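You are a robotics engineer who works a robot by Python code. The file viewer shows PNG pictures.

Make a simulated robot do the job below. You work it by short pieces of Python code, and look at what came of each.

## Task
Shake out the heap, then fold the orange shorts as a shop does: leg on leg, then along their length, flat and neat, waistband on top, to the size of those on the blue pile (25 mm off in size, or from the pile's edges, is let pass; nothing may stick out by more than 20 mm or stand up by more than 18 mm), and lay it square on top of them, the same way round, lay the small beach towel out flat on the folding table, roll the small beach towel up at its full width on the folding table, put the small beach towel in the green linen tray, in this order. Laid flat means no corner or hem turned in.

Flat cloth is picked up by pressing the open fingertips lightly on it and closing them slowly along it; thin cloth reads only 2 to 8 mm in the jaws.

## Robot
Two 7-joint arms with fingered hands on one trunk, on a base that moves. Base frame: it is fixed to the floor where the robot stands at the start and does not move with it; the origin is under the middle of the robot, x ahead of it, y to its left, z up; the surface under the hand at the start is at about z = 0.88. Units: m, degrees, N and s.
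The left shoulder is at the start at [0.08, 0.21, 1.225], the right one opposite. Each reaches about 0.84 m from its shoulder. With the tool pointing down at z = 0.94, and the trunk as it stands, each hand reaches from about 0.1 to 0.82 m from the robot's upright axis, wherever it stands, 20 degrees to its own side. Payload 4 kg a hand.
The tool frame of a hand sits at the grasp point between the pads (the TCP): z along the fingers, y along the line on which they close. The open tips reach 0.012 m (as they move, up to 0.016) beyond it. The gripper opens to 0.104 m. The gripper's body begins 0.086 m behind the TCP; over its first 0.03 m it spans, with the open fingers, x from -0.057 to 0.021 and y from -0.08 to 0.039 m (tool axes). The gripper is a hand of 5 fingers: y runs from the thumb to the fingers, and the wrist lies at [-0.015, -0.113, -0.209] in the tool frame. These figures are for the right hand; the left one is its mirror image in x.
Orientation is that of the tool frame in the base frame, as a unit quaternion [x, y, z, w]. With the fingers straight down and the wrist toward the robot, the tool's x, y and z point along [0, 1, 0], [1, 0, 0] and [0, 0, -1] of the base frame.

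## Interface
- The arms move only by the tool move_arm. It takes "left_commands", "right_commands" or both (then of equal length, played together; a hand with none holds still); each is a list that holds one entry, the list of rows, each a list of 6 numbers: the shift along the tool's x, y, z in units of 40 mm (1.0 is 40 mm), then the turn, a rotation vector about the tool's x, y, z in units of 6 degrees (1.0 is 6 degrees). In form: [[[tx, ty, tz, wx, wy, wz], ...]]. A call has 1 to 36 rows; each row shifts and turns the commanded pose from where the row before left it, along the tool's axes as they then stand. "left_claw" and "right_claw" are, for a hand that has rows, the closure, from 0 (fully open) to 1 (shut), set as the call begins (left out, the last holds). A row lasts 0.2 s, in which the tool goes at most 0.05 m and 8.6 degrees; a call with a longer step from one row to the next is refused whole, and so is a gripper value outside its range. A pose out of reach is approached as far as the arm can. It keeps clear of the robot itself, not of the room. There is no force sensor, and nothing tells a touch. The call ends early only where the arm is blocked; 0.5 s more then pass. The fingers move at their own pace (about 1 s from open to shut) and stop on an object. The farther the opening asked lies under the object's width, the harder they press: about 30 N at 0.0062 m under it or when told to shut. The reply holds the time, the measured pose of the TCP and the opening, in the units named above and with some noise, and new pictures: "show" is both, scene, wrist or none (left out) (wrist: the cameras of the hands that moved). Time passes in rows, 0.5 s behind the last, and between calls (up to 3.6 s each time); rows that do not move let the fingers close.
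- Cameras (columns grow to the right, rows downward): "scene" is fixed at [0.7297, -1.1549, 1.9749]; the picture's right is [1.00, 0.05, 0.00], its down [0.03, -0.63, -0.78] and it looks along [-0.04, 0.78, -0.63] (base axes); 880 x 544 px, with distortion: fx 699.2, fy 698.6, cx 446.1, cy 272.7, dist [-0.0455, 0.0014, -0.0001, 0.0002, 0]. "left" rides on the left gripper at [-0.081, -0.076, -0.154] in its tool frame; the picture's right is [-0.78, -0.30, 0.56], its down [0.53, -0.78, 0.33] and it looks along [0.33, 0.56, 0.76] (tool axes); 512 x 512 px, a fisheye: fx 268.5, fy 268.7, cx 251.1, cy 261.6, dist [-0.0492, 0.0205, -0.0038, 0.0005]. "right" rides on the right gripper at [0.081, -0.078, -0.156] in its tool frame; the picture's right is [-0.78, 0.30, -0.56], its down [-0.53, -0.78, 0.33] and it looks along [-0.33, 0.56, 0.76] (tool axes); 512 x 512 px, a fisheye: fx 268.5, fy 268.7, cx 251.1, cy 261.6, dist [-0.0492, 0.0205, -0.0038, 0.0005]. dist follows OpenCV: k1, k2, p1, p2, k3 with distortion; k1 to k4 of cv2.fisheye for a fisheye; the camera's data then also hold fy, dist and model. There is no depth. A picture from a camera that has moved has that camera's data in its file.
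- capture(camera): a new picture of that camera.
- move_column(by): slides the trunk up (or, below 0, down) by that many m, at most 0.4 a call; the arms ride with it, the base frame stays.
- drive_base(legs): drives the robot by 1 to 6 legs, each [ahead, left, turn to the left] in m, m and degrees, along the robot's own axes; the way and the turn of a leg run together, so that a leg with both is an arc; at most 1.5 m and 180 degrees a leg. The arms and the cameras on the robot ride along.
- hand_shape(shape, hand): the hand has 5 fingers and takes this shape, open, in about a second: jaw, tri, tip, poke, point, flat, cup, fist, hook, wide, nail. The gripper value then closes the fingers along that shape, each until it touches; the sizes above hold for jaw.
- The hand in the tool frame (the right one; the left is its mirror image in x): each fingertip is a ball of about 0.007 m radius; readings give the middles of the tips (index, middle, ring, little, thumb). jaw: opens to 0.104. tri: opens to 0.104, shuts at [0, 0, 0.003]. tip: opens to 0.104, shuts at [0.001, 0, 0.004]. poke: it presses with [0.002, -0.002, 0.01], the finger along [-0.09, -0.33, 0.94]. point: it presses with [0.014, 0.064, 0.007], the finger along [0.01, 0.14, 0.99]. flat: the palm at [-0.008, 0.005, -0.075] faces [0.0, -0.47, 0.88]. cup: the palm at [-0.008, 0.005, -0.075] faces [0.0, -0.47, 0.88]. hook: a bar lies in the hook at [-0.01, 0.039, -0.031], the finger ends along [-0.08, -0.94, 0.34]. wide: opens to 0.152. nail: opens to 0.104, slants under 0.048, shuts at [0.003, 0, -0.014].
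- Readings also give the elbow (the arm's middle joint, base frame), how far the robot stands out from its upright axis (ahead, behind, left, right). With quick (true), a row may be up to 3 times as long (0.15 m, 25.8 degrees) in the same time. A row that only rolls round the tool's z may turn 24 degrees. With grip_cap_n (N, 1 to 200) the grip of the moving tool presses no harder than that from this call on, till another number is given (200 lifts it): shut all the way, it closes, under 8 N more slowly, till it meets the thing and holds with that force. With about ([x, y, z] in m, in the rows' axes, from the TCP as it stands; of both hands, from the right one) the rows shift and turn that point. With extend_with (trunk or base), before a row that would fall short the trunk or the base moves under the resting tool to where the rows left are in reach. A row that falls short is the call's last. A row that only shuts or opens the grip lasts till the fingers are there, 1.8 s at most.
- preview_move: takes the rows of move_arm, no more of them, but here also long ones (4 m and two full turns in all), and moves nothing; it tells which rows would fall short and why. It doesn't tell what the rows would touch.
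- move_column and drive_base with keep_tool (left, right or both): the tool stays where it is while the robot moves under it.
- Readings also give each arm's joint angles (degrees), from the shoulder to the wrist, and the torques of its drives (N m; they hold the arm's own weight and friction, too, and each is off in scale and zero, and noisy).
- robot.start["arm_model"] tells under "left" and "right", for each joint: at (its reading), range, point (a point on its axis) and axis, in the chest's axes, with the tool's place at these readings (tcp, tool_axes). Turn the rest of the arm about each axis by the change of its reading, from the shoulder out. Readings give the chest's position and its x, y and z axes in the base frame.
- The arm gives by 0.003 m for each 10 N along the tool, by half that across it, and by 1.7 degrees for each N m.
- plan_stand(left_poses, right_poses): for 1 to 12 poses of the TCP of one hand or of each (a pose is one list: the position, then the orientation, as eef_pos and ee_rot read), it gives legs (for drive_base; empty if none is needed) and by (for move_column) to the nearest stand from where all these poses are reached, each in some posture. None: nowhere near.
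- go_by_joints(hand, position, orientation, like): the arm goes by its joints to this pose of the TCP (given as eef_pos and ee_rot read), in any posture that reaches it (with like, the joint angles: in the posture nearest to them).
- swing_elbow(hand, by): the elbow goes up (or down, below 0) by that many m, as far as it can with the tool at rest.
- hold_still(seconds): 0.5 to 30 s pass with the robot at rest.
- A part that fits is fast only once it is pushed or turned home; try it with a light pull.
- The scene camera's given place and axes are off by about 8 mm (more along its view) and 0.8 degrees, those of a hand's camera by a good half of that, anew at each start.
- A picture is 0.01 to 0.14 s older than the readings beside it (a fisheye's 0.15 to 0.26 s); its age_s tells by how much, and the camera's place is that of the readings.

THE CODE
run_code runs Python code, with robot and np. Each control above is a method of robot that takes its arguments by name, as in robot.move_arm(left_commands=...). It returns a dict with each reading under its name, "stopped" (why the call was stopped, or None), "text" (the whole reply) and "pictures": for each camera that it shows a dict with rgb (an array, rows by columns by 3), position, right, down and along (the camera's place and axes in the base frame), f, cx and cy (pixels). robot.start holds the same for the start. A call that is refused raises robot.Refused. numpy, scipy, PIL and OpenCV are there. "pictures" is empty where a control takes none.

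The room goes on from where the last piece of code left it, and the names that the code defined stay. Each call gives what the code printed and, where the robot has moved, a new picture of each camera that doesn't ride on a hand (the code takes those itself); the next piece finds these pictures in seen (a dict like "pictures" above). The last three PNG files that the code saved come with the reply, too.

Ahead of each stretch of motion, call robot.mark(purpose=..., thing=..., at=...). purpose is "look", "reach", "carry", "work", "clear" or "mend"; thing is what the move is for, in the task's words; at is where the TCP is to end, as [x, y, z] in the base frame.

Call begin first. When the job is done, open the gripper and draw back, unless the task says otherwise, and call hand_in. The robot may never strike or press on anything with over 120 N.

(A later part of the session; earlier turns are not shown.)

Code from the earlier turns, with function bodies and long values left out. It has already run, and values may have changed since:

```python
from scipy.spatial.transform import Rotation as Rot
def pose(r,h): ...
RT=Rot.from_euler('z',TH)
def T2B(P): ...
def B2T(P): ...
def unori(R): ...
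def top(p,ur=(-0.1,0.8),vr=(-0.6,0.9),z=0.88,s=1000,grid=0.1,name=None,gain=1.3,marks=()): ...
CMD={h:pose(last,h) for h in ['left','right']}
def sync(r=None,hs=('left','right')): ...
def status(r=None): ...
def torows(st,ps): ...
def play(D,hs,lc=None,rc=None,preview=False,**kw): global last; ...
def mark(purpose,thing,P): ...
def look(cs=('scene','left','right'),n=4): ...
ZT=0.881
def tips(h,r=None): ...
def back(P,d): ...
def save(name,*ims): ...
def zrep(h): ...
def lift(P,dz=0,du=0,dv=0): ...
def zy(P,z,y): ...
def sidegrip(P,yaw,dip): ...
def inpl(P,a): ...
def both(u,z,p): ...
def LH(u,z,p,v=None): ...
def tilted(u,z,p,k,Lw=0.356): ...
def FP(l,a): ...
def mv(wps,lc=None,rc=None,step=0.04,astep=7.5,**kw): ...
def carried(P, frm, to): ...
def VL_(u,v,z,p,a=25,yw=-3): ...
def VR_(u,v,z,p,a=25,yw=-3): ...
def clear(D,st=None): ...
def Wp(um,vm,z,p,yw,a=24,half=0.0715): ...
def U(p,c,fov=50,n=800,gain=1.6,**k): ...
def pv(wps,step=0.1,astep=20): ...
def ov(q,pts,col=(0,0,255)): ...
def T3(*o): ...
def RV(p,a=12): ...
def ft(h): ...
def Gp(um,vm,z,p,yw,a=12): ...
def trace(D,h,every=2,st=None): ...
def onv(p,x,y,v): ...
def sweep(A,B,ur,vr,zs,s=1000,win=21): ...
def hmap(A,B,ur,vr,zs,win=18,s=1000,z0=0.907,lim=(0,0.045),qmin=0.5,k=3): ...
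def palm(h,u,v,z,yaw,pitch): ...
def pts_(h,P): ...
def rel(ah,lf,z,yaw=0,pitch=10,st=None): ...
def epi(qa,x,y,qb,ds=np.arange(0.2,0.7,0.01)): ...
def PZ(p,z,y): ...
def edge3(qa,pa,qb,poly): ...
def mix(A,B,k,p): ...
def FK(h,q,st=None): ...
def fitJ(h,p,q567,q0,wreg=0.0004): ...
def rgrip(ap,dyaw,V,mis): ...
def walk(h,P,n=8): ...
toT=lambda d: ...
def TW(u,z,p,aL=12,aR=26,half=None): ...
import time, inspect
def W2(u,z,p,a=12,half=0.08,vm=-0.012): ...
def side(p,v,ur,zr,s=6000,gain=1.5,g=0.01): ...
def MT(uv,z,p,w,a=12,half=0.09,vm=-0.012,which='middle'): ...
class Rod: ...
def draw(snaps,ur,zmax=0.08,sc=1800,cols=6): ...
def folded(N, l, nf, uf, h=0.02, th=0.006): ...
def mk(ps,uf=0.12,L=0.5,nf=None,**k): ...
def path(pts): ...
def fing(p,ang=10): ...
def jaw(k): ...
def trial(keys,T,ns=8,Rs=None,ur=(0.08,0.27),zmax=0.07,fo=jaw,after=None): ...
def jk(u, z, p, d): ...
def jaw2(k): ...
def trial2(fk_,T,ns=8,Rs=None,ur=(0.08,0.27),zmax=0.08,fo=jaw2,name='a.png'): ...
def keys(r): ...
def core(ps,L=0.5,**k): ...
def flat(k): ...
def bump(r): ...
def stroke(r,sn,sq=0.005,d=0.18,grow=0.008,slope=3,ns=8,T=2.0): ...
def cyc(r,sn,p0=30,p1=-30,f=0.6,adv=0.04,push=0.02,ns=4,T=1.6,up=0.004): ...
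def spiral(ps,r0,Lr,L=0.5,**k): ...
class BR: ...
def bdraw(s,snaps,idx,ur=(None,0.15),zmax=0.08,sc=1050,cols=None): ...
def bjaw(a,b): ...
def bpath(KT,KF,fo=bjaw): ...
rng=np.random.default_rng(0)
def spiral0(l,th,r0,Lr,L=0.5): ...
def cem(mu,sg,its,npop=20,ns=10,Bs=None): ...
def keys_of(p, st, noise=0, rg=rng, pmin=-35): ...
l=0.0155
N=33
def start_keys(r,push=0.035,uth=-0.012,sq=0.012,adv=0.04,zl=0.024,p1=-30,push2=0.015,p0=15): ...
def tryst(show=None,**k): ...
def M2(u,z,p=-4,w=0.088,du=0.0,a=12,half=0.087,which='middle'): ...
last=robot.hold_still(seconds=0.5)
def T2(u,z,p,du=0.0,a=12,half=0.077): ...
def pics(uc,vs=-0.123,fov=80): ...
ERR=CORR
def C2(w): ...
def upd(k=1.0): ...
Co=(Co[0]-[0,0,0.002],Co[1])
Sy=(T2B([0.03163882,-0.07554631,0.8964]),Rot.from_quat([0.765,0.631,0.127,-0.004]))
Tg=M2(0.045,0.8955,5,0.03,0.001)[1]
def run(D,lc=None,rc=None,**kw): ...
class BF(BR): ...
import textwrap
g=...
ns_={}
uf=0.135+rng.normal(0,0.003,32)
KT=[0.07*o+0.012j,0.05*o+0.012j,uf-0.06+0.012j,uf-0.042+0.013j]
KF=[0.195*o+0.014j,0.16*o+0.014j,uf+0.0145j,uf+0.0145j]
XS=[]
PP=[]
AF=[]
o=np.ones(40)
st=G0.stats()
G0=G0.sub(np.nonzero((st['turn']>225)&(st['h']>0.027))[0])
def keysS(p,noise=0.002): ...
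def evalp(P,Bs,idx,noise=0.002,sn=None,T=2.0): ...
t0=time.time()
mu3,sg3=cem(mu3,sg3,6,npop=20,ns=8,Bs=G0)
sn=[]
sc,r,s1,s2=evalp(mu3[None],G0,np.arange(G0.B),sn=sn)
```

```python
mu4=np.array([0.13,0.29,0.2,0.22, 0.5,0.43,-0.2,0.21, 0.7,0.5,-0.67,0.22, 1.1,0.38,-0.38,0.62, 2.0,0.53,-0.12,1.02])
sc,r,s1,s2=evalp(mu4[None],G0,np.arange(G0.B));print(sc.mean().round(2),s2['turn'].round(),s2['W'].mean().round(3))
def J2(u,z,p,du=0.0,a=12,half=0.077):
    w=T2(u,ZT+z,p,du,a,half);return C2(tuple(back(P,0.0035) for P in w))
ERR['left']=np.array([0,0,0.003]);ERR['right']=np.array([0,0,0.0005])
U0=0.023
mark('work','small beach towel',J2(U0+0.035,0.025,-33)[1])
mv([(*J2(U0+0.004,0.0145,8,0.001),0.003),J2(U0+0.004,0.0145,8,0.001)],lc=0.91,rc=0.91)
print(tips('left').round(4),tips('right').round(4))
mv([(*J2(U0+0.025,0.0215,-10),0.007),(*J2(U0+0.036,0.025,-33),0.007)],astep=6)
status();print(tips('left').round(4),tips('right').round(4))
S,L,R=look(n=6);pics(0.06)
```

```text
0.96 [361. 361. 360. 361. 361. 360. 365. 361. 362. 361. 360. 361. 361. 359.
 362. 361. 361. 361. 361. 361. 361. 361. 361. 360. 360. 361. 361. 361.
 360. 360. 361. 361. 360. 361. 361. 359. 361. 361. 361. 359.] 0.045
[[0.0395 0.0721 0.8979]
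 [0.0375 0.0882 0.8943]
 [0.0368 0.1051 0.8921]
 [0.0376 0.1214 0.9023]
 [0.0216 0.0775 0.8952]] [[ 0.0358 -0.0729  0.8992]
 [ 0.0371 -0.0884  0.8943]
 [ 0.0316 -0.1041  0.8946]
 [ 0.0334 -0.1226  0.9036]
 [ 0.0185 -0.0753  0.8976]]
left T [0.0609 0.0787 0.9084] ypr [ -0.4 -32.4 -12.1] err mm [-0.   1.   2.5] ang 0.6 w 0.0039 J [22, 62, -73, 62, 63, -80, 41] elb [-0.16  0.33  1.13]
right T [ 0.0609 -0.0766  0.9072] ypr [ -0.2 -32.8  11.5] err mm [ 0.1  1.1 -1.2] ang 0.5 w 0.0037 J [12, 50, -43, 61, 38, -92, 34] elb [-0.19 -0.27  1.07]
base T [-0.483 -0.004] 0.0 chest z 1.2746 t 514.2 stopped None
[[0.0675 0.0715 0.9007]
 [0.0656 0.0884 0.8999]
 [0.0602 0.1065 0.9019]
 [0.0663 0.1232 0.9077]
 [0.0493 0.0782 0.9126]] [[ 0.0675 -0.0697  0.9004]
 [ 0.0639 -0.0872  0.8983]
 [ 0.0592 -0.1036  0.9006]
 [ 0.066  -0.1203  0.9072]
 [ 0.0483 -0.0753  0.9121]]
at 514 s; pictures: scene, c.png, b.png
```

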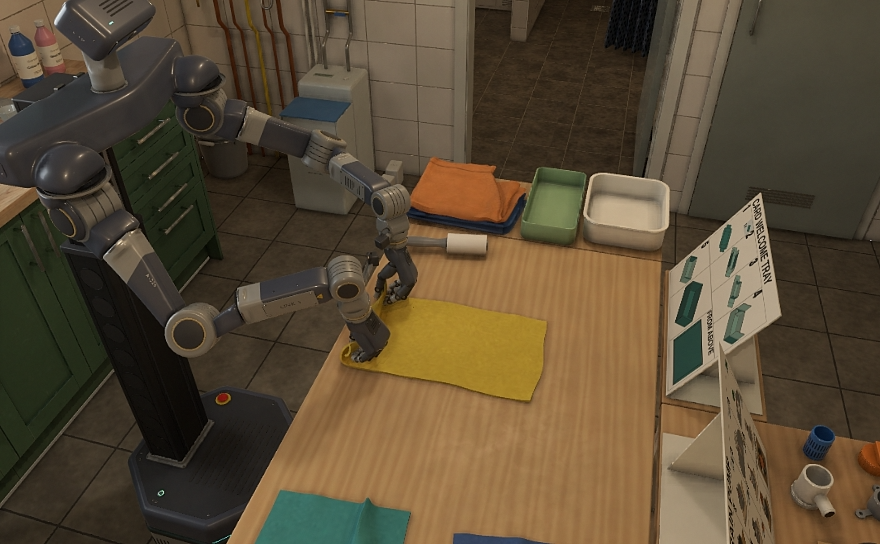

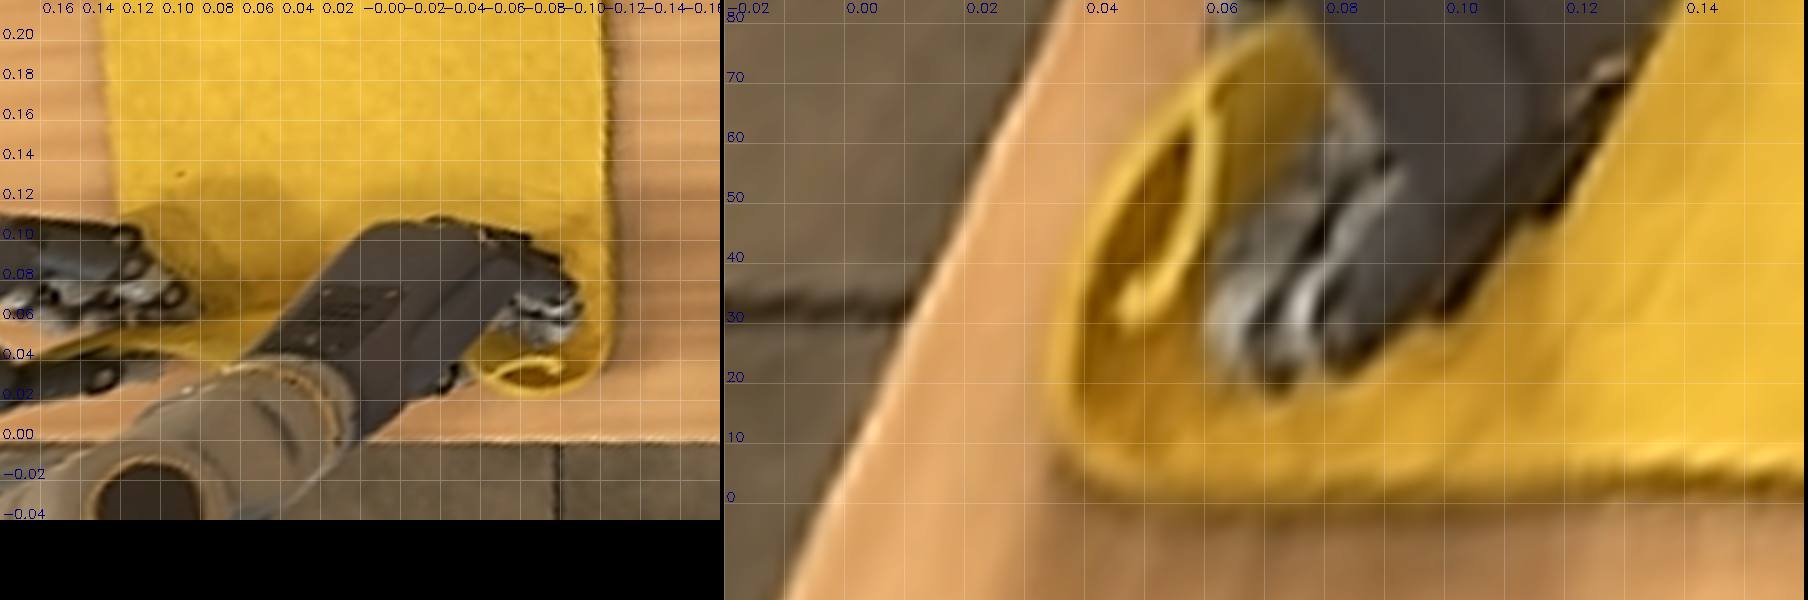

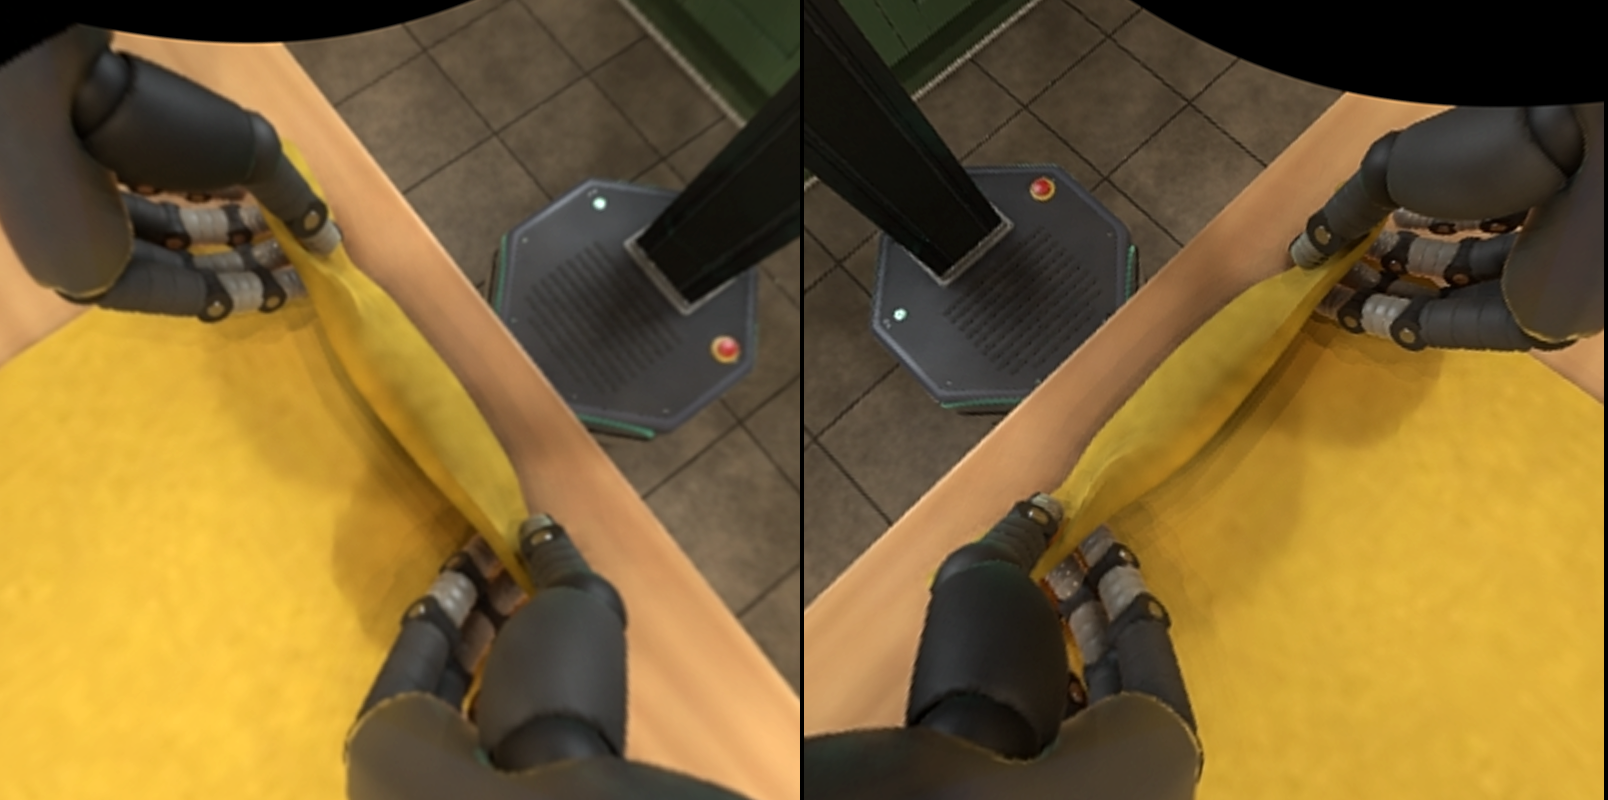

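```python
mv([(*J2(U0+0.045,0.023,-33),0.005)])
mv([(*J2(U0+0.062,0.0225,-20),0.009)],lc=0.72,rc=0.72)
print(tips('left').round(4),tips('right').round(4))
S,L,R=look(n=6)
def pics(uc,vs=-0.123,fov=80):
    save('c.png',top(S,(uc-0.1,uc+0.16),(-0.18,0.18),0.886,2000,0.02,gain=1.4),side(S,vs,(uc-0.08,uc+0.10),(0.865,0.965)))
    save('b.png',U(L,(uc,0.0,0.9),fov=fov,n=800,gain=1.3,up=RT.apply([0.7,0,0.7])),U(R,(uc,0.0,0.9),fov=fov,n=800,gain=1.3,up=RT.apply([0.7,0,0.7])))
pics(0.08)
```

```text
[[0.1061 0.0734 0.8973]
 [0.1051 0.0906 0.8944]
 [0.1049 0.1071 0.895 ]
 [0.1095 0.124  0.9022]
 [0.0656 0.0793 0.9121]] [[ 0.1052 -0.0701  0.8968]
 [ 0.1041 -0.0869  0.8931]
 [ 0.105  -0.1032  0.8926]
 [ 0.1088 -0.1206  0.9019]
 [ 0.064  -0.0766  0.9095]]
at 516 s; pictures: scene, c.png, b.png
```

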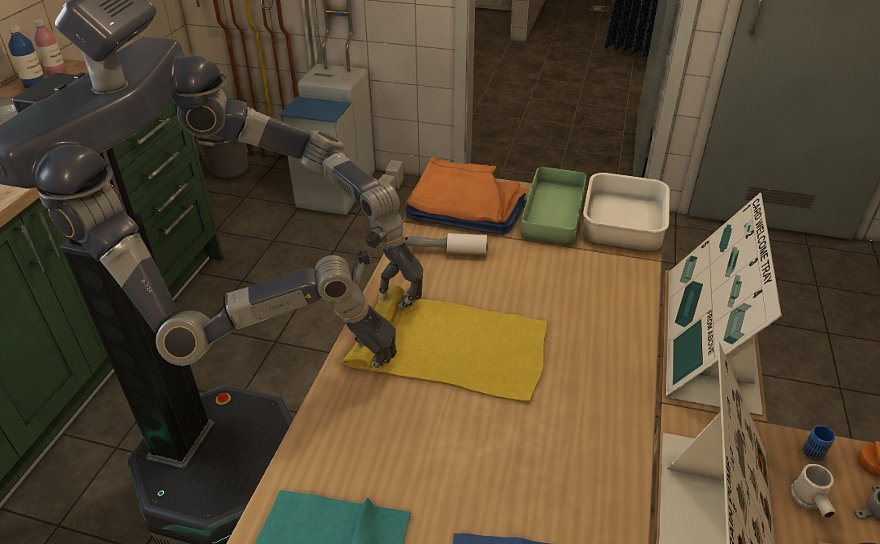

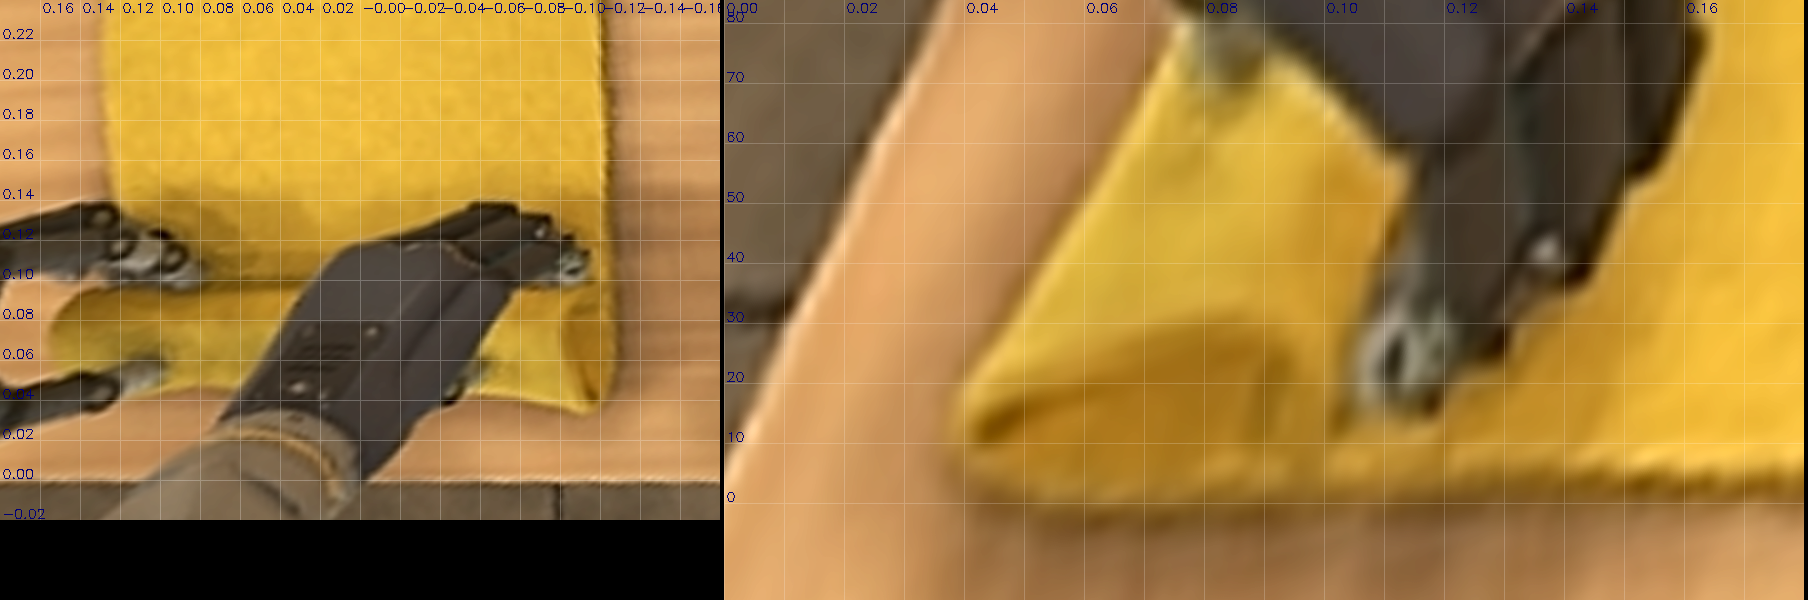

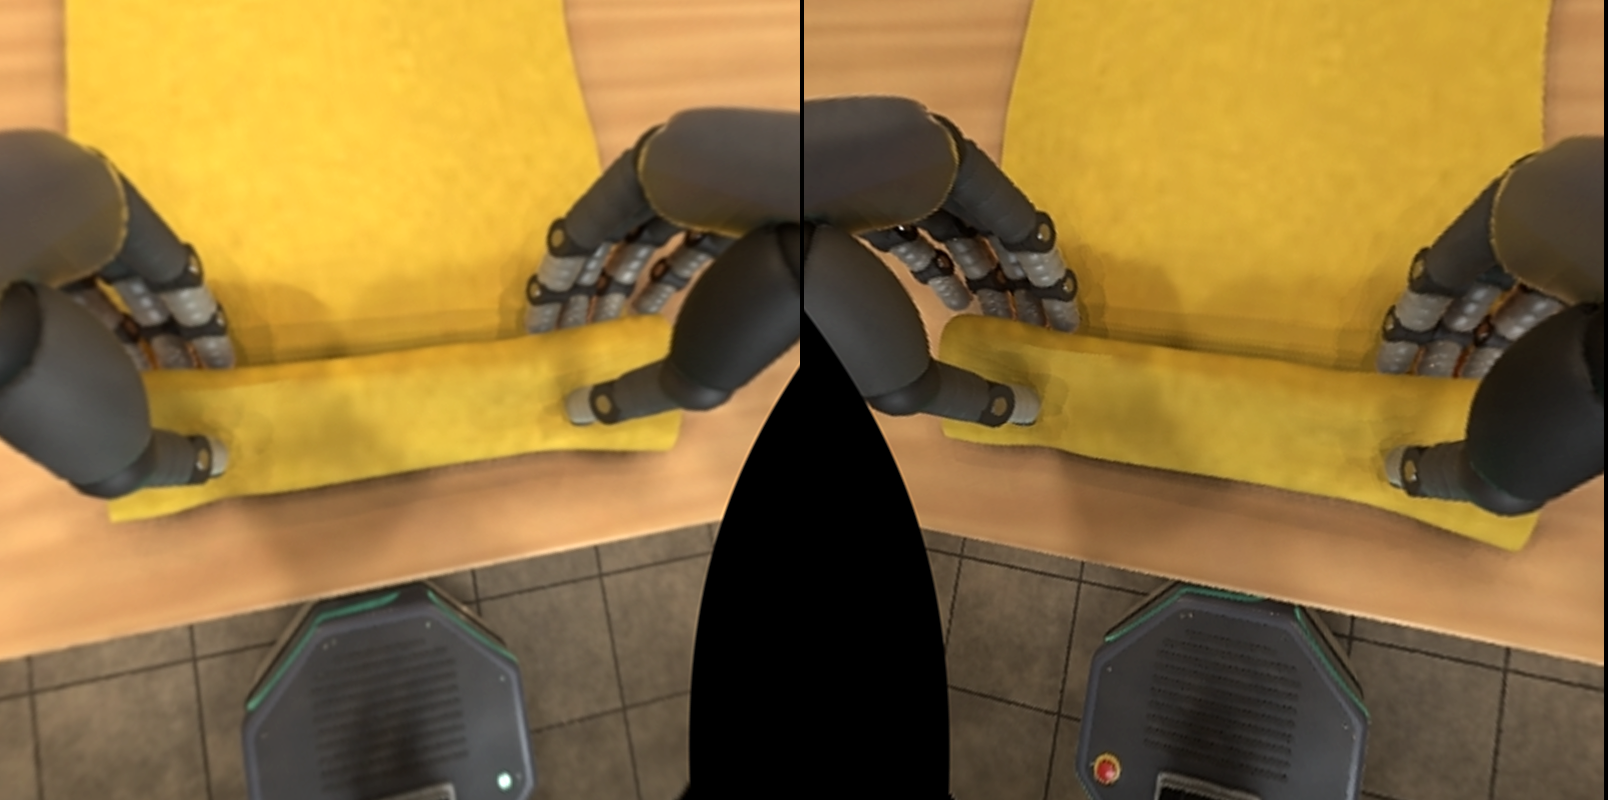

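```python
from scipy.interpolate import interp1d
def resamp(P,l,N,th):
    P=np.array(P,complex);P=np.r_[P,P[-1].real+0.6+1j*th/2];d=np.r_[0,np.cumsum(np.abs(np.diff(P)))];s=np.arange(0,d[-1],0.0002);Q=np.interp(s,d,P.real)+1j*np.interp(s,d,P.imag);x=[Q[0]];i=0
    while len(x)<N: i+=np.argmax(np.abs(Q[i:]-x[-1])>=l);x.append(Q[i])
    return np.array(x)
XS=[];PP=[];AF=[]
for k in range(40):
    th=rng.uniform(0.005,0.0058);ur=0.043+rng.normal(0,0.003);uh=0.087+rng.normal(0,0.003)
    XS.append(resamp([uh+1.55j*th,0.094+0.02j,0.088+0.029j,0.07+0.026j,ur+0.008+0.019j,ur+0.011j,ur+0.008+0.5j*th],l,N,th));PP.append((rng.uniform(0.015,0.02),th,rng.uniform(0.4,0.8),rng.uniform(0.7,1.2)));AF.append(rng.uniform(0.0,0.15))
G1=BF(XS,l,*np.array(PP).T,af=AF);o=np.ones(40);sn=[]
G1.go(bpath([0.064*o+0.036j,0.064*o+0.031j],[0.104*o+0.0135j]*2),0.5,sn);st=G1.stats();print(st['turn'].round(),st['W'].round(3),st['h'].round(3))
save('a.png',bdraw(G1,sn,range(16),ur=(0.02,0.14),zmax=0.05,sc=1900,cols=8))
save('b.png',U(S,(0.07,-0.11,0.895),fov=4.5,n=700,gain=1.7),U(S,(0.07,0.11,0.895),fov=4.5,n=700,gain=1.7))
```

```text
[188. 180. 181. 180. 183. 270. 295. 297. 181. 180. 190. 188. 180. 181.
 187. 187. 180. 189. 200. 187. 183. 181. 181. 303. 295. 180. 181. 194.
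 185. 180. 180. 180. 188. 180. 182. 181. 288. 181. 194. 182.] [0.051 0.051 0.051 0.052 0.051 0.051 0.05  0.05  0.05  0.051 0.062 0.05
 0.051 0.05  0.051 0.051 0.05  0.05  0.05  0.051 0.051 0.051 0.05  0.051
 0.05  0.051 0.051 0.05  0.051 0.05  0.051 0.051 0.051 0.065 0.051 0.051
 0.05  0.052 0.05  0.063] [0.019 0.018 0.017 0.017 0.018 0.026 0.027 0.028 0.02  0.02  0.02  0.019
 0.019 0.018 0.021 0.02  0.019 0.02  0.022 0.02  0.018 0.016 0.021 0.027
 0.028 0.018 0.016 0.02  0.021 0.02  0.02  0.013 0.02  0.017 0.021 0.019
 0.027 0.018 0.021 0.019]
at 516 s; pictures: a.png, b.png
```

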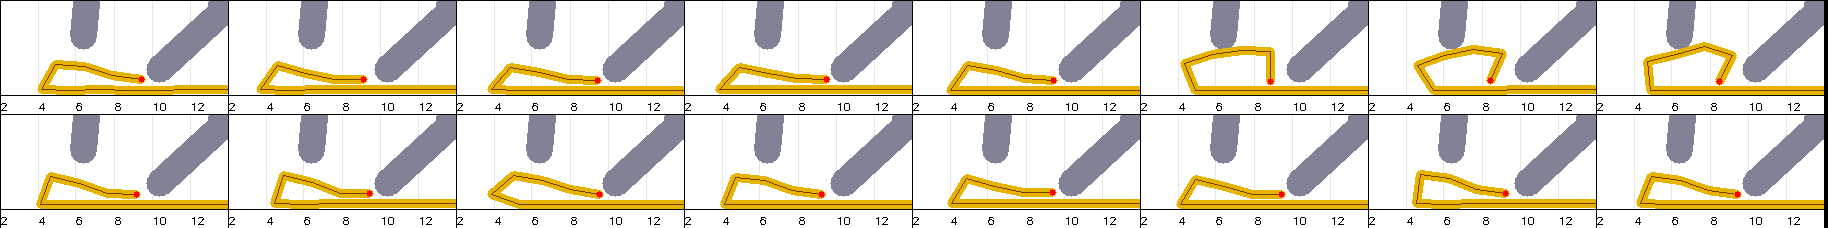

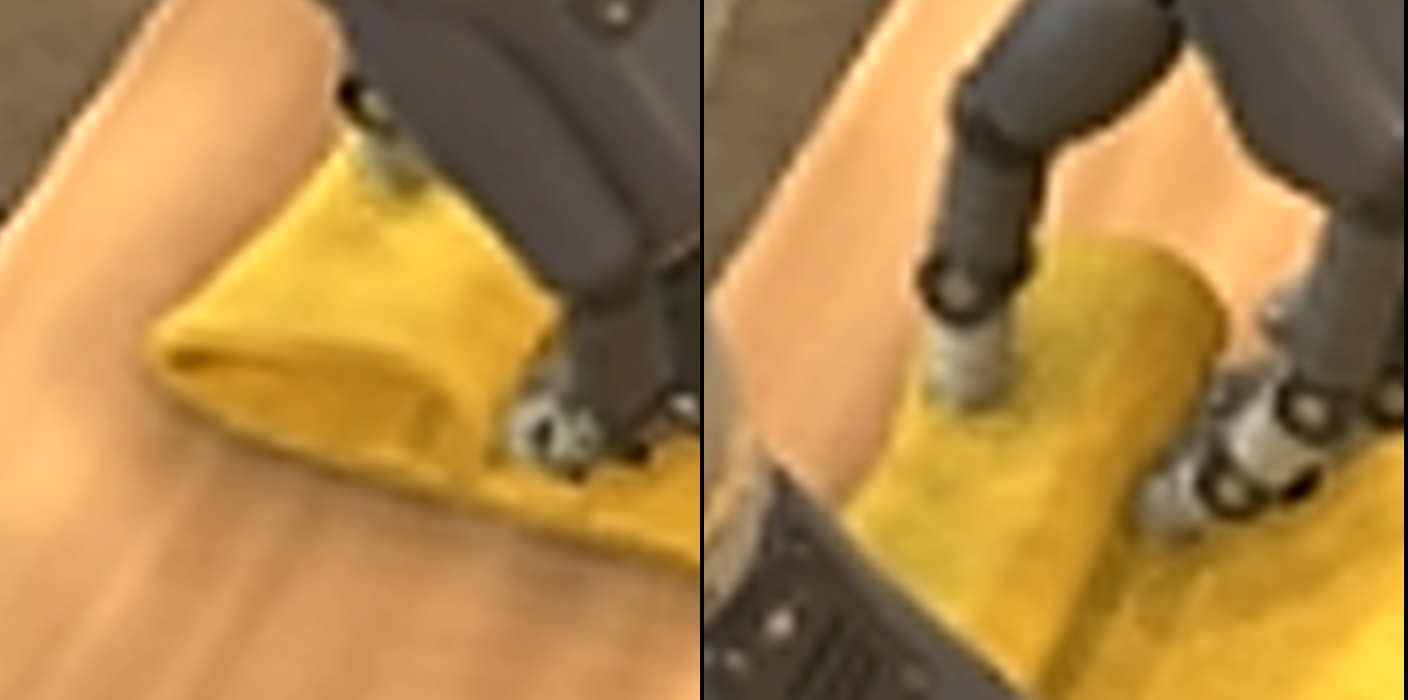

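```python
XS=[];PP=[];AF=[]
for k in range(64):
    th=rng.uniform(0.005,0.0058);ur=0.042+rng.normal(0,0.004);uh=0.086+rng.normal(0,0.003)
    XS.append(resamp([uh+1.55j*th,0.095+0.022j,0.088+0.033j,0.07+0.03j,ur+0.006+0.021j,ur+0.011j,ur+0.008+0.5j*th],l,N,th));PP.append((rng.uniform(0.014,0.02),th,rng.uniform(0.4,0.8),rng.uniform(0.7,1.2)));AF.append(rng.uniform(0.0,0.25))
G1=BF(XS,l,*np.array(PP).T,af=AF);o=np.ones(64)
G1.go(bpath([0.064*o+0.04j,0.05*o+0.04j,0.025*o+0.03j,0.025*o+0.011j],[0.104*o+0.0135j]*4),0.7);st=G1.stats();G1=G1.sub(np.nonzero(st['turn']>215)[0]);print(G1.B,st['turn'].round())
def keysS(p,noise=0.002):
    B=len(p);o=np.ones(B);KT=[0.025*o+0.011j];KF=[0.104*o+0.0135j];dz=rng.normal(0,noise/2,B);du=rng.normal(0,noise,B)
    for k in range(p.shape[1]//4):
        q=p[:,4*k:4*k+4];m=0.065+du+q[:,0]*0.05+1j*(q[:,1]*0.05+dz);d=np.clip(0.014+q[:,3]*0.05,0.022,0.118)*np.exp(1j*np.radians(np.clip(q[:,2]*50,-40,30)))
        a=m-d/2;b=m+d/2;up=np.maximum(0,np.maximum(0.0095-a.imag,0.0145-b.imag))*1j;KT.append(a+up);KF.append(b+up)
    KT.append(KT[-1]+0.04j);KF.append(KF[-1]+0.04j);KT.append(KT[-1]+0.01j);KF.append(KF[-1]+0.01j);return KT,KF
def evalp(P,Bs,idx,noise=0.002,sn=None,T=2.2):
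    n=len(idx);r=Bs.sub(np.tile(idx,len(P)));st=r.stats();r.go(bpath(*keysS(np.repeat(P,n,0),noise)),T,sn,14 if sn is not None else 1);s2=r.stats()
    tuck=(s2['u1']-r.x[:,0].real)/s2['W']
    sc=np.clip((s2['turn']-180)/180,0,1.15)*(1-15*np.maximum(0,s2['W']-0.042))*(0.4+0.6*np.clip(tuck/0.8,0,1))-2*np.abs(s2['far']-st['far'])-s2['rev']/400
    return np.nan_to_num(sc,nan=-2).reshape(len(P),n),r,st,s2
mu5=np.array([0.05,0.26,0.1,0.4, 0.08,0.55,0.0,0.18, 0.5,0.6,-0.4,0.18, 0.75,0.5,-0.7,0.2, 1.1,0.45,-0.45,0.62, 1.9,0.55,-0.15,1.1]);sg5=np.array([0.1,0.04,0.1,0.08, 0.1,0.1,0.15,0.03, 0.15,0.1,0.15,0.03, 0.2,0.08,0.1,0.03, 0.25,0.08,0.15,0.2, 0.3,0.08,0.15,0.3])
t0=time.time();mu5,sg5=cem(mu5,sg5,7,npop=20,ns=8,Bs=G1);print(time.time()-t0,mu5.round(2).reshape(-1,4))
sn=[];sc,r,s1,s2=evalp(mu5[None],G1,np.arange(G1.B),sn=sn);print(sc.round(2),s2['turn'].round(),s2['W'].round(3))
save('a.png',bdraw(r,sn,range(10),ur=(None,0.125),zmax=0.06))
```

```text
0 [192. 181. 180. 200. 180. 180. 180. 180. 188. 180. 180. 180. 180. 180.
 180. 180. 189. 180. 180. 180. 180. 180. 180. 202. 180. 180. 180. 180.
 180. 180. 180. 180. 180. 180. 182. 191. 180. 190. 180. 185. 180. 184.
 180. 193. 180. 180. 180. 180. 180. 180. 180. 180. 180. 180. 187. 180.
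 180. 180. 180. 180. 180. 180. 181. 180.]
Traceback (most recent call last):
  File "code216", line 19, in <module>
    t0=time.time();mu5,sg5=cem(mu5,sg5,7,npop=20,ns=8,Bs=G1);print(time.time()-t0,mu5.round(2).reshape(-1,4))
                           ~~~^^^^^^^^^^^^^^^^^^^^^^^^^^^^^^
  File "code185", line 19, in cem
    P=mu+sg*rng.normal(size=(npop,len(mu)));P[0]=mu;idx=rng.choice(Bs.B,ns,replace=False);sc=evalp(P,Bs,idx)[0].mean(1);o=np.argsort(-sc)[:5]
                                                        ~~~~~~~~~~^^^^^^^^^^^^^^^^^^^^^^^
ValueError: a must be a positive integer unless no samples are taken
at 516 s; pictures: none, as the robot has not moved
```

```python
XS=[];PP=[];AF=[]
for k in range(96):
    th=rng.uniform(0.005,0.0058);ur=0.042+rng.normal(0,0.003);uh=0.084+rng.normal(0,0.003)
    XS.append(resamp([uh+1.55j*th,0.094+0.022j,0.086+0.032j,0.07+0.03j,ur+0.006+0.021j,ur+0.011j,ur+0.008+0.5j*th],l,N,th));PP.append((rng.uniform(0.015,0.025),th,rng.uniform(0.4,0.9),rng.uniform(0.7,1.2)));AF.append(rng.uniform(0.0,0.35))
G1=BF(XS,l,*np.array(PP).T,af=AF);o=np.ones(96)
G1.go(bpath([0.064*o+0.045j,0.05*o+0.045j,0.022*o+0.035j,0.025*o+0.011j],[0.104*o+0.0135j]*4),0.7);st=G1.stats();k=np.nonzero(st['turn']>215)[0];print(len(k),G1.c[k].round(3),G1.af[k].round(2),st['turn'][k].round())
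G1=G1.sub(np.r_[k,np.nonzero((st['turn']<215)&(st['turn']>170))[0][:max(6,len(k)//2)]])
t0=time.time();mu5,sg5=cem(mu5,sg5,7,npop=20,ns=8,Bs=G1);print(time.time()-t0,mu5.round(2).reshape(-1,4))
sn=[];sc,r,s1,s2=evalp(mu5[None],G1,np.arange(G1.B),sn=sn);print(sc.round(2),s2['turn'].round(),s2['W'].round(3))
save('a.png',bdraw(r,sn,list(range(6))+[-1,-2,-3,-4],ur=(None,0.125),zmax=0.06))
```

```text
20 [0.025 0.022 0.023 0.022 0.02  0.021 0.024 0.023 0.024 0.024 0.025 0.024
 0.023 0.021 0.022 0.023 0.02  0.018 0.022 0.024] [0.29 0.28 0.34 0.31 0.35 0.34 0.31 0.24 0.32 0.12 0.15 0.16 0.33 0.29
 0.23 0.25 0.27 0.29 0.25 0.15] [230. 227. 224. 234. 228. 231. 226. 220. 231. 216. 217. 221. 231. 222.
 218. 224. 215. 215. 221. 217.]
0 0.45 [0.78 0.75 0.68 0.61 0.49]
1 0.53 [0.75 0.69 0.66 0.61 0.6 ]
2 0.64 [0.76 0.74 0.69 0.65 0.65]
3 0.7 [0.77 0.75 0.73 0.7  0.64]
4 0.69 [0.79 0.77 0.71 0.69 0.68]
5 0.79 [0.87 0.79 0.76 0.76 0.76]
6 0.8 [0.86 0.85 0.8  0.79 0.79]
119.03528594970703 [[-0.01  0.25  0.13  0.39]
 [ 0.18  0.52 -0.03  0.16]
 [ 0.52  0.59 -0.43  0.18]
 [ 0.69  0.51 -0.72  0.21]
 [ 0.39  0.46 -0.52  0.57]
 [ 2.05  0.52 -0.24  1.3 ]]
[[0.91 0.89 0.93 0.91 0.89 0.86 0.89 0.88 0.9  0.91 0.92 0.91 0.94 0.86
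  0.86 0.89 0.88 0.93 0.88 0.93 0.85 0.   0.   0.01 0.93 0.07 0.93 0.94
  0.   0.  ]] [377. 361. 368. 370. 362. 361. 376. 375. 377. 377. 378. 377. 374. 361.
 374. 363. 363. 360. 361. 378. 362. 180. 180. 186. 373. 211. 361. 361.
 180. 180.] [0.053 0.046 0.048 0.051 0.048 0.048 0.054 0.054 0.053 0.052 0.053 0.052
 0.05  0.047 0.055 0.046 0.048 0.043 0.046 0.052 0.048 0.065 0.066 0.063
 0.05  0.048 0.043 0.044 0.052 0.052]
at 516 s; pictures: a.png
```

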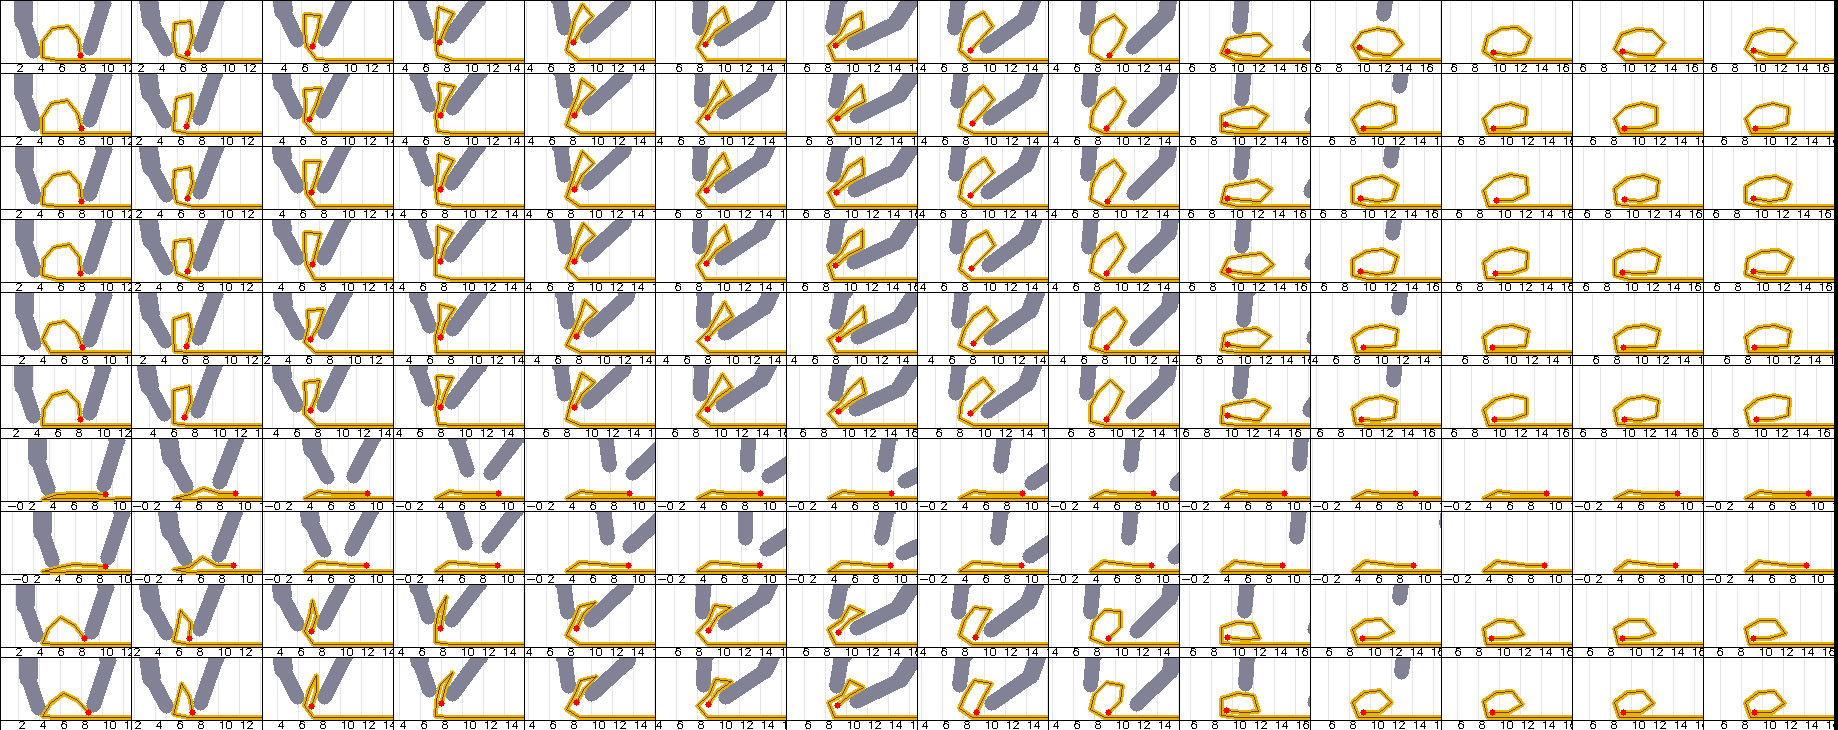

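```python
def K2(ut,zt,uf,zf,du=0.0,a=12,half=0.077):
    # thumb tip and middle fingertip centres (u, height over the table) -> hand poses, claw
    d=np.array([uf-ut,zf-zt]);off=0.0037;y=np.sqrt(max(d@d-off**2,1e-6));p=np.degrees(np.arctan2(d[1],d[0])+np.arctan2(off,y));w=y-0.014
    return C2(M2(uf,ZT+zf,p,w,du,a,half+0.01)),float(np.clip(1-w/0.104,0,1))
ERR['left']=np.array([0,0,0.0025]);ERR['right']=np.array([0,0,-0.0007])
mark('work','small beach towel',K2(0.022,0.009,0.098,0.0135)[0][1])
P,c=K2(0.056,0.035,0.095,0.0165);mv([(*P,0.006)])
P1,c=K2(0.023,0.032,0.096,0.0155);P2,c=K2(0.021,0.009,0.097,0.0135);mv([(*P1,0.018),(*P2,0.01)],lc=c,rc=c)
print(c,tips('left').round(4),tips('right').round(4))
S,L,R=look(n=6);pics(0.07)
```

```text
0.4034312918488687 [[0.0977 0.0727 0.8997]
 [0.0977 0.0889 0.8965]
 [0.0978 0.1057 0.8968]
 [0.0979 0.1236 0.9059]
 [0.0208 0.0776 0.8895]] [[ 0.0967 -0.0708  0.9004]
 [ 0.0968 -0.0868  0.8965]
 [ 0.0988 -0.1047  0.8964]
 [ 0.0982 -0.1217  0.9061]
 [ 0.0204 -0.0767  0.8909]]
at 519 s; pictures: scene, c.png, b.png
```

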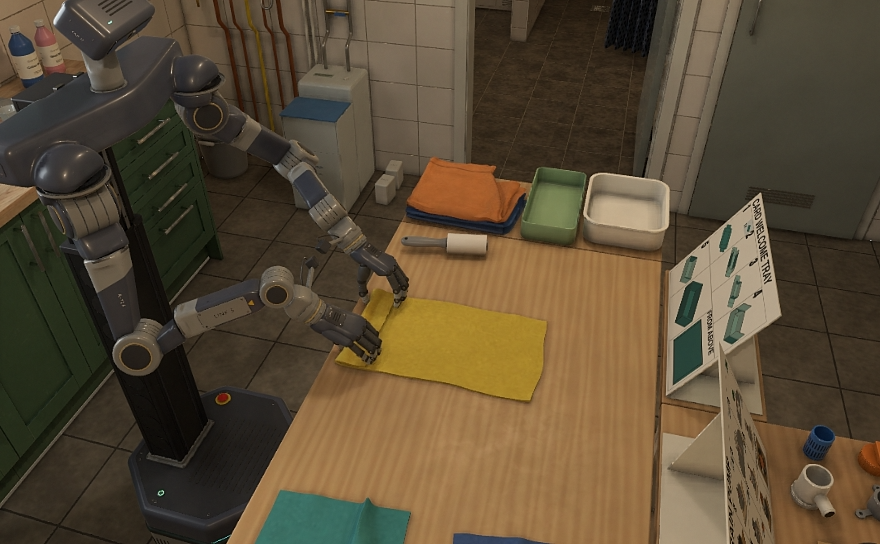

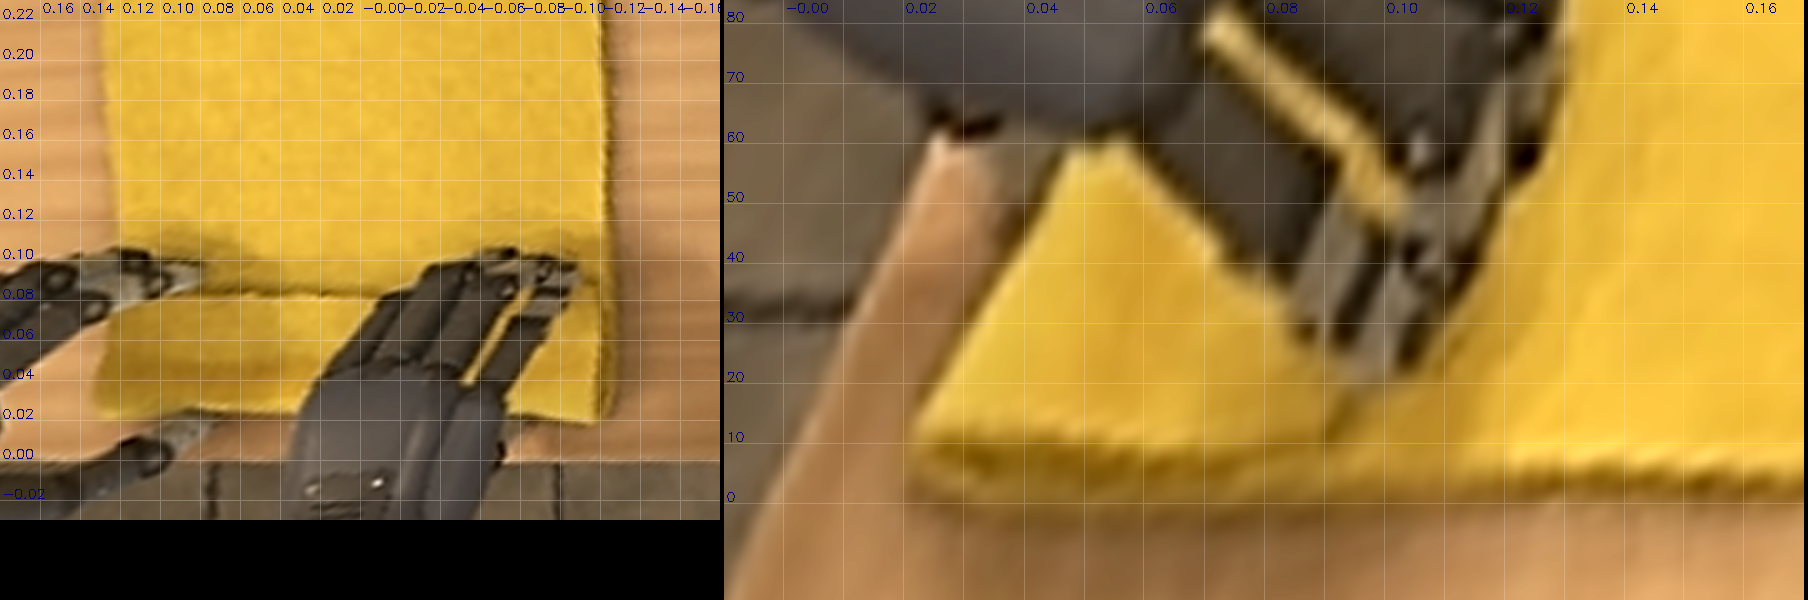

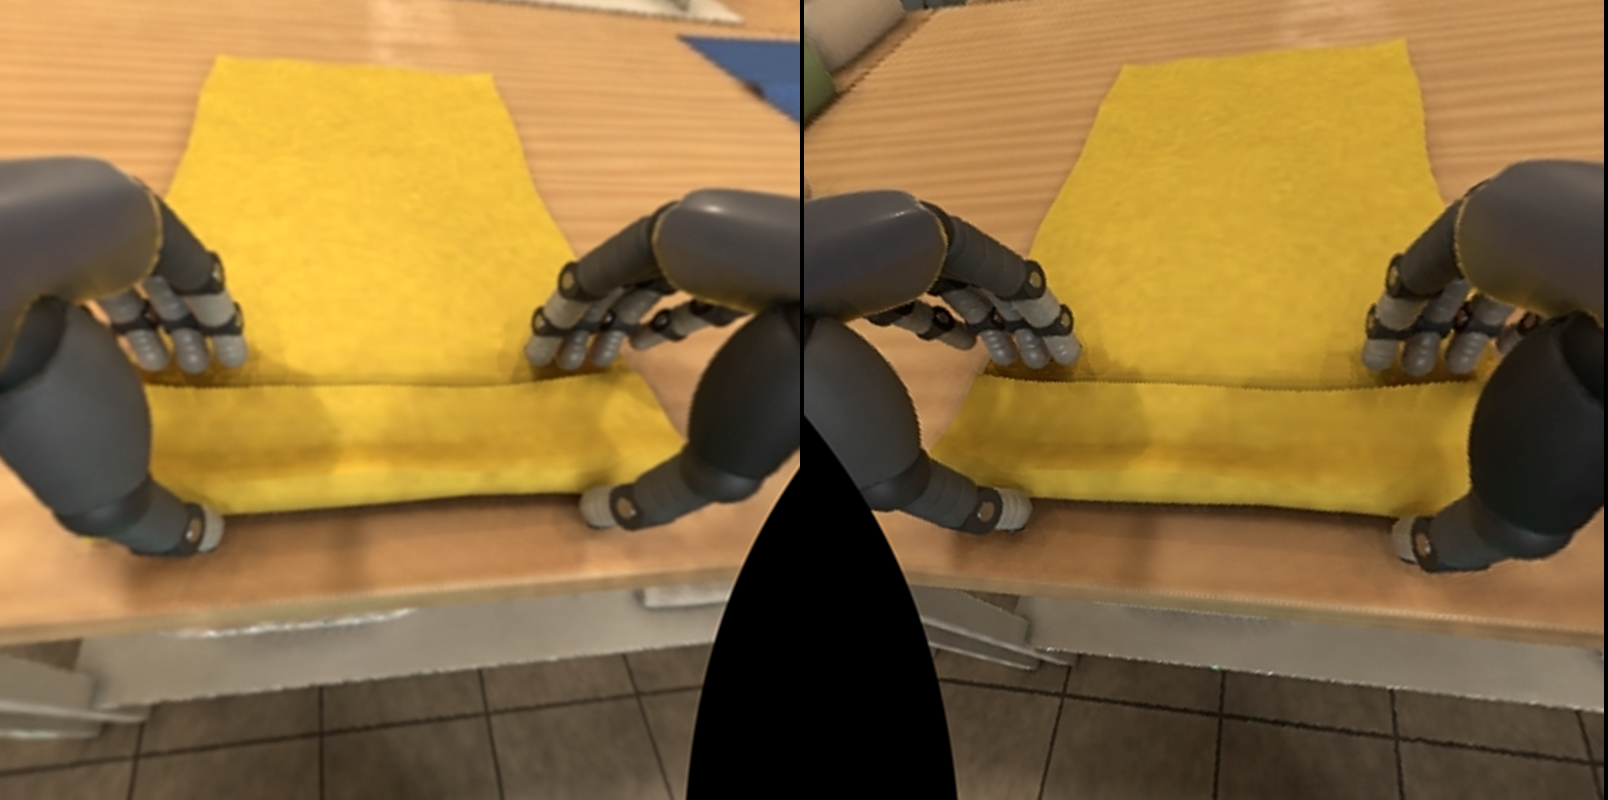

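```python
XS=[];PP=[];AF=[]
for k in range(48):
    th=rng.uniform(0.005,0.0058);ur=0.028+rng.normal(0,0.002);uh=0.085+rng.normal(0,0.003)
    XS.append(resamp([uh+1.55j*th,0.06+0.010j,ur+0.01+0.018j,ur+0.012j,ur+0.005+0.5j*th],l,N,th));PP.append((rng.uniform(0.014,0.021),th,rng.uniform(0.4,0.9),rng.uniform(0.7,1.2)));AF.append(rng.uniform(0.0,0.2))
G2=BF(XS,l,*np.array(PP).T,af=AF);o=np.ones(48);sn=[]
G2.go(bpath([0.005*o+0.009j,0.018*o+0.009j],[0.099*o+0.0145j]*2),0.5,sn);st=G2.stats();print(st['W'].round(3),st['h'].round(3));G2=G2.sub(np.nonzero(st['h']>0.0145)[0]);print(G2.B)
def keysS(p,noise=0.002):
    B=len(p);o=np.ones(B);KT=[0.018*o+0.009j];KF=[0.099*o+0.0145j];dz=rng.normal(0,noise/2,B);du=rng.normal(0,noise,B)
    for k in range(p.shape[1]//4):
        q=p[:,4*k:4*k+4];m=0.058+du+q[:,0]*0.05+1j*(q[:,1]*0.05+dz);d=np.clip(0.014+q[:,3]*0.05,0.021,0.118)*np.exp(1j*np.radians(np.clip(q[:,2]*50,-40,30)))
        a=m-d/2;b=m+d/2;up=np.maximum(0,np.maximum(0.009-a.imag,0.014-b.imag))*1j;KT.append(a+up);KF.append(b+up)
    KT.append(KT[-1]+0.04j);KF.append(KF[-1]+0.04j);KT.append(KT[-1]+0.01j);KF.append(KF[-1]+0.01j);return KT,KF
mu6=np.array([-0.1,0.23,0.12,0.7, -0.05,0.25,0.2,0.18, 0.2,0.55,-0.03,0.16, 0.6,0.52,-0.65,0.18, 0.45,0.46,-0.52,0.57, 2.05,0.52,-0.24,1.3]);sg6=np.array([0.1,0.02,0.05,0.12, 0.1,0.04,0.1,0.03, 0.12,0.08,0.15,0.02, 0.15,0.08,0.1,0.03, 0.2,0.06,0.12,0.15, 0.25,0.06,0.12,0.25])
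t0=time.time();mu6,sg6=cem(mu6,sg6,8,npop=20,ns=10,Bs=G2);print(time.time()-t0,mu6.round(2).reshape(-1,4))
sn=[];sc,r,s1,s2=evalp(mu6[None],G2,np.arange(G2.B),sn=sn);print(sc.round(2),s2['turn'].round(),s2['W'].round(3))
save('a.png',bdraw(r,sn,range(10),ur=(None,0.125),zmax=0.06))
```

```text
[0.051 0.051 0.051 0.051 0.051 0.051 0.036 0.051 0.065 0.05  0.051 0.051
 0.051 0.051 0.065 0.05  0.066 0.036 0.036 0.052 0.051 0.051 0.051 0.052
 0.051 0.051 0.051 0.066 0.05  0.051 0.049 0.065 0.05  0.051 0.052 0.066
 0.05  0.05  0.051 0.051 0.051 0.049 0.051 0.064 0.051 0.065 0.051 0.065] [0.02  0.018 0.018 0.019 0.018 0.019 0.013 0.019 0.021 0.018 0.021 0.02
 0.02  0.019 0.021 0.019 0.016 0.012 0.015 0.011 0.019 0.019 0.02  0.013
 0.016 0.02  0.018 0.019 0.02  0.019 0.023 0.022 0.019 0.018 0.012 0.019
 0.02  0.02  0.02  0.017 0.019 0.023 0.017 0.023 0.02  0.019 0.019 0.02 ]
43
0 0.76 [0.81 0.77 0.76 0.7  0.7 ]
1 0.71 [0.79 0.76 0.71 0.63 0.54]
2 0.74 [0.83 0.83 0.82 0.76 0.74]
3 0.88 [0.88 0.87 0.87 0.87 0.86]
4 0.86 [0.89 0.88 0.88 0.86 0.86]
5 0.77 [0.9  0.87 0.85 0.84 0.78]
6 0.89 [0.9  0.9  0.9  0.9  0.89]
7 0.83 [0.84 0.83 0.83 0.82 0.82]
152.08299708366394 [[-0.13  0.25  0.11  0.57]
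 [ 0.09  0.26  0.22  0.17]
 [ 0.11  0.6  -0.05  0.16]
 [ 0.7   0.6  -0.55  0.17]
 [ 0.54  0.44 -0.5   0.47]
 [ 1.87  0.48 -0.09  1.2 ]]
[[0.97 0.88 0.84 1.   1.   1.   0.81 0.75 0.93 0.95 0.83 0.93 0.89 0.92
  0.89 0.98 0.   1.01 0.9  0.88 0.99 0.86 1.01 0.87 0.98 0.99 0.73 0.85
  0.95 0.93 0.9  0.78 0.93 0.93 0.87 0.86 0.77 1.01 0.78 0.89 0.9  0.95
  0.88]] [361. 360. 359. 363. 361. 361. 360. 361. 361. 373. 362. 367. 361. 364.
 361. 361. 180. 361. 360. 361. 361. 360. 361. 361. 361. 361. 359. 367.
 361. 368. 361. 359. 369. 361. 360. 360. 359. 361. 361. 361. 362. 361.
 361.] [0.043 0.035 0.034 0.042 0.042 0.042 0.045 0.053 0.045 0.046 0.047 0.046
 0.046 0.048 0.046 0.043 0.051 0.042 0.034 0.044 0.043 0.045 0.041 0.049
 0.043 0.043 0.044 0.051 0.043 0.046 0.048 0.035 0.046 0.044 0.044 0.052
 0.044 0.041 0.05  0.046 0.048 0.044 0.048]
at 519 s; pictures: a.png
```

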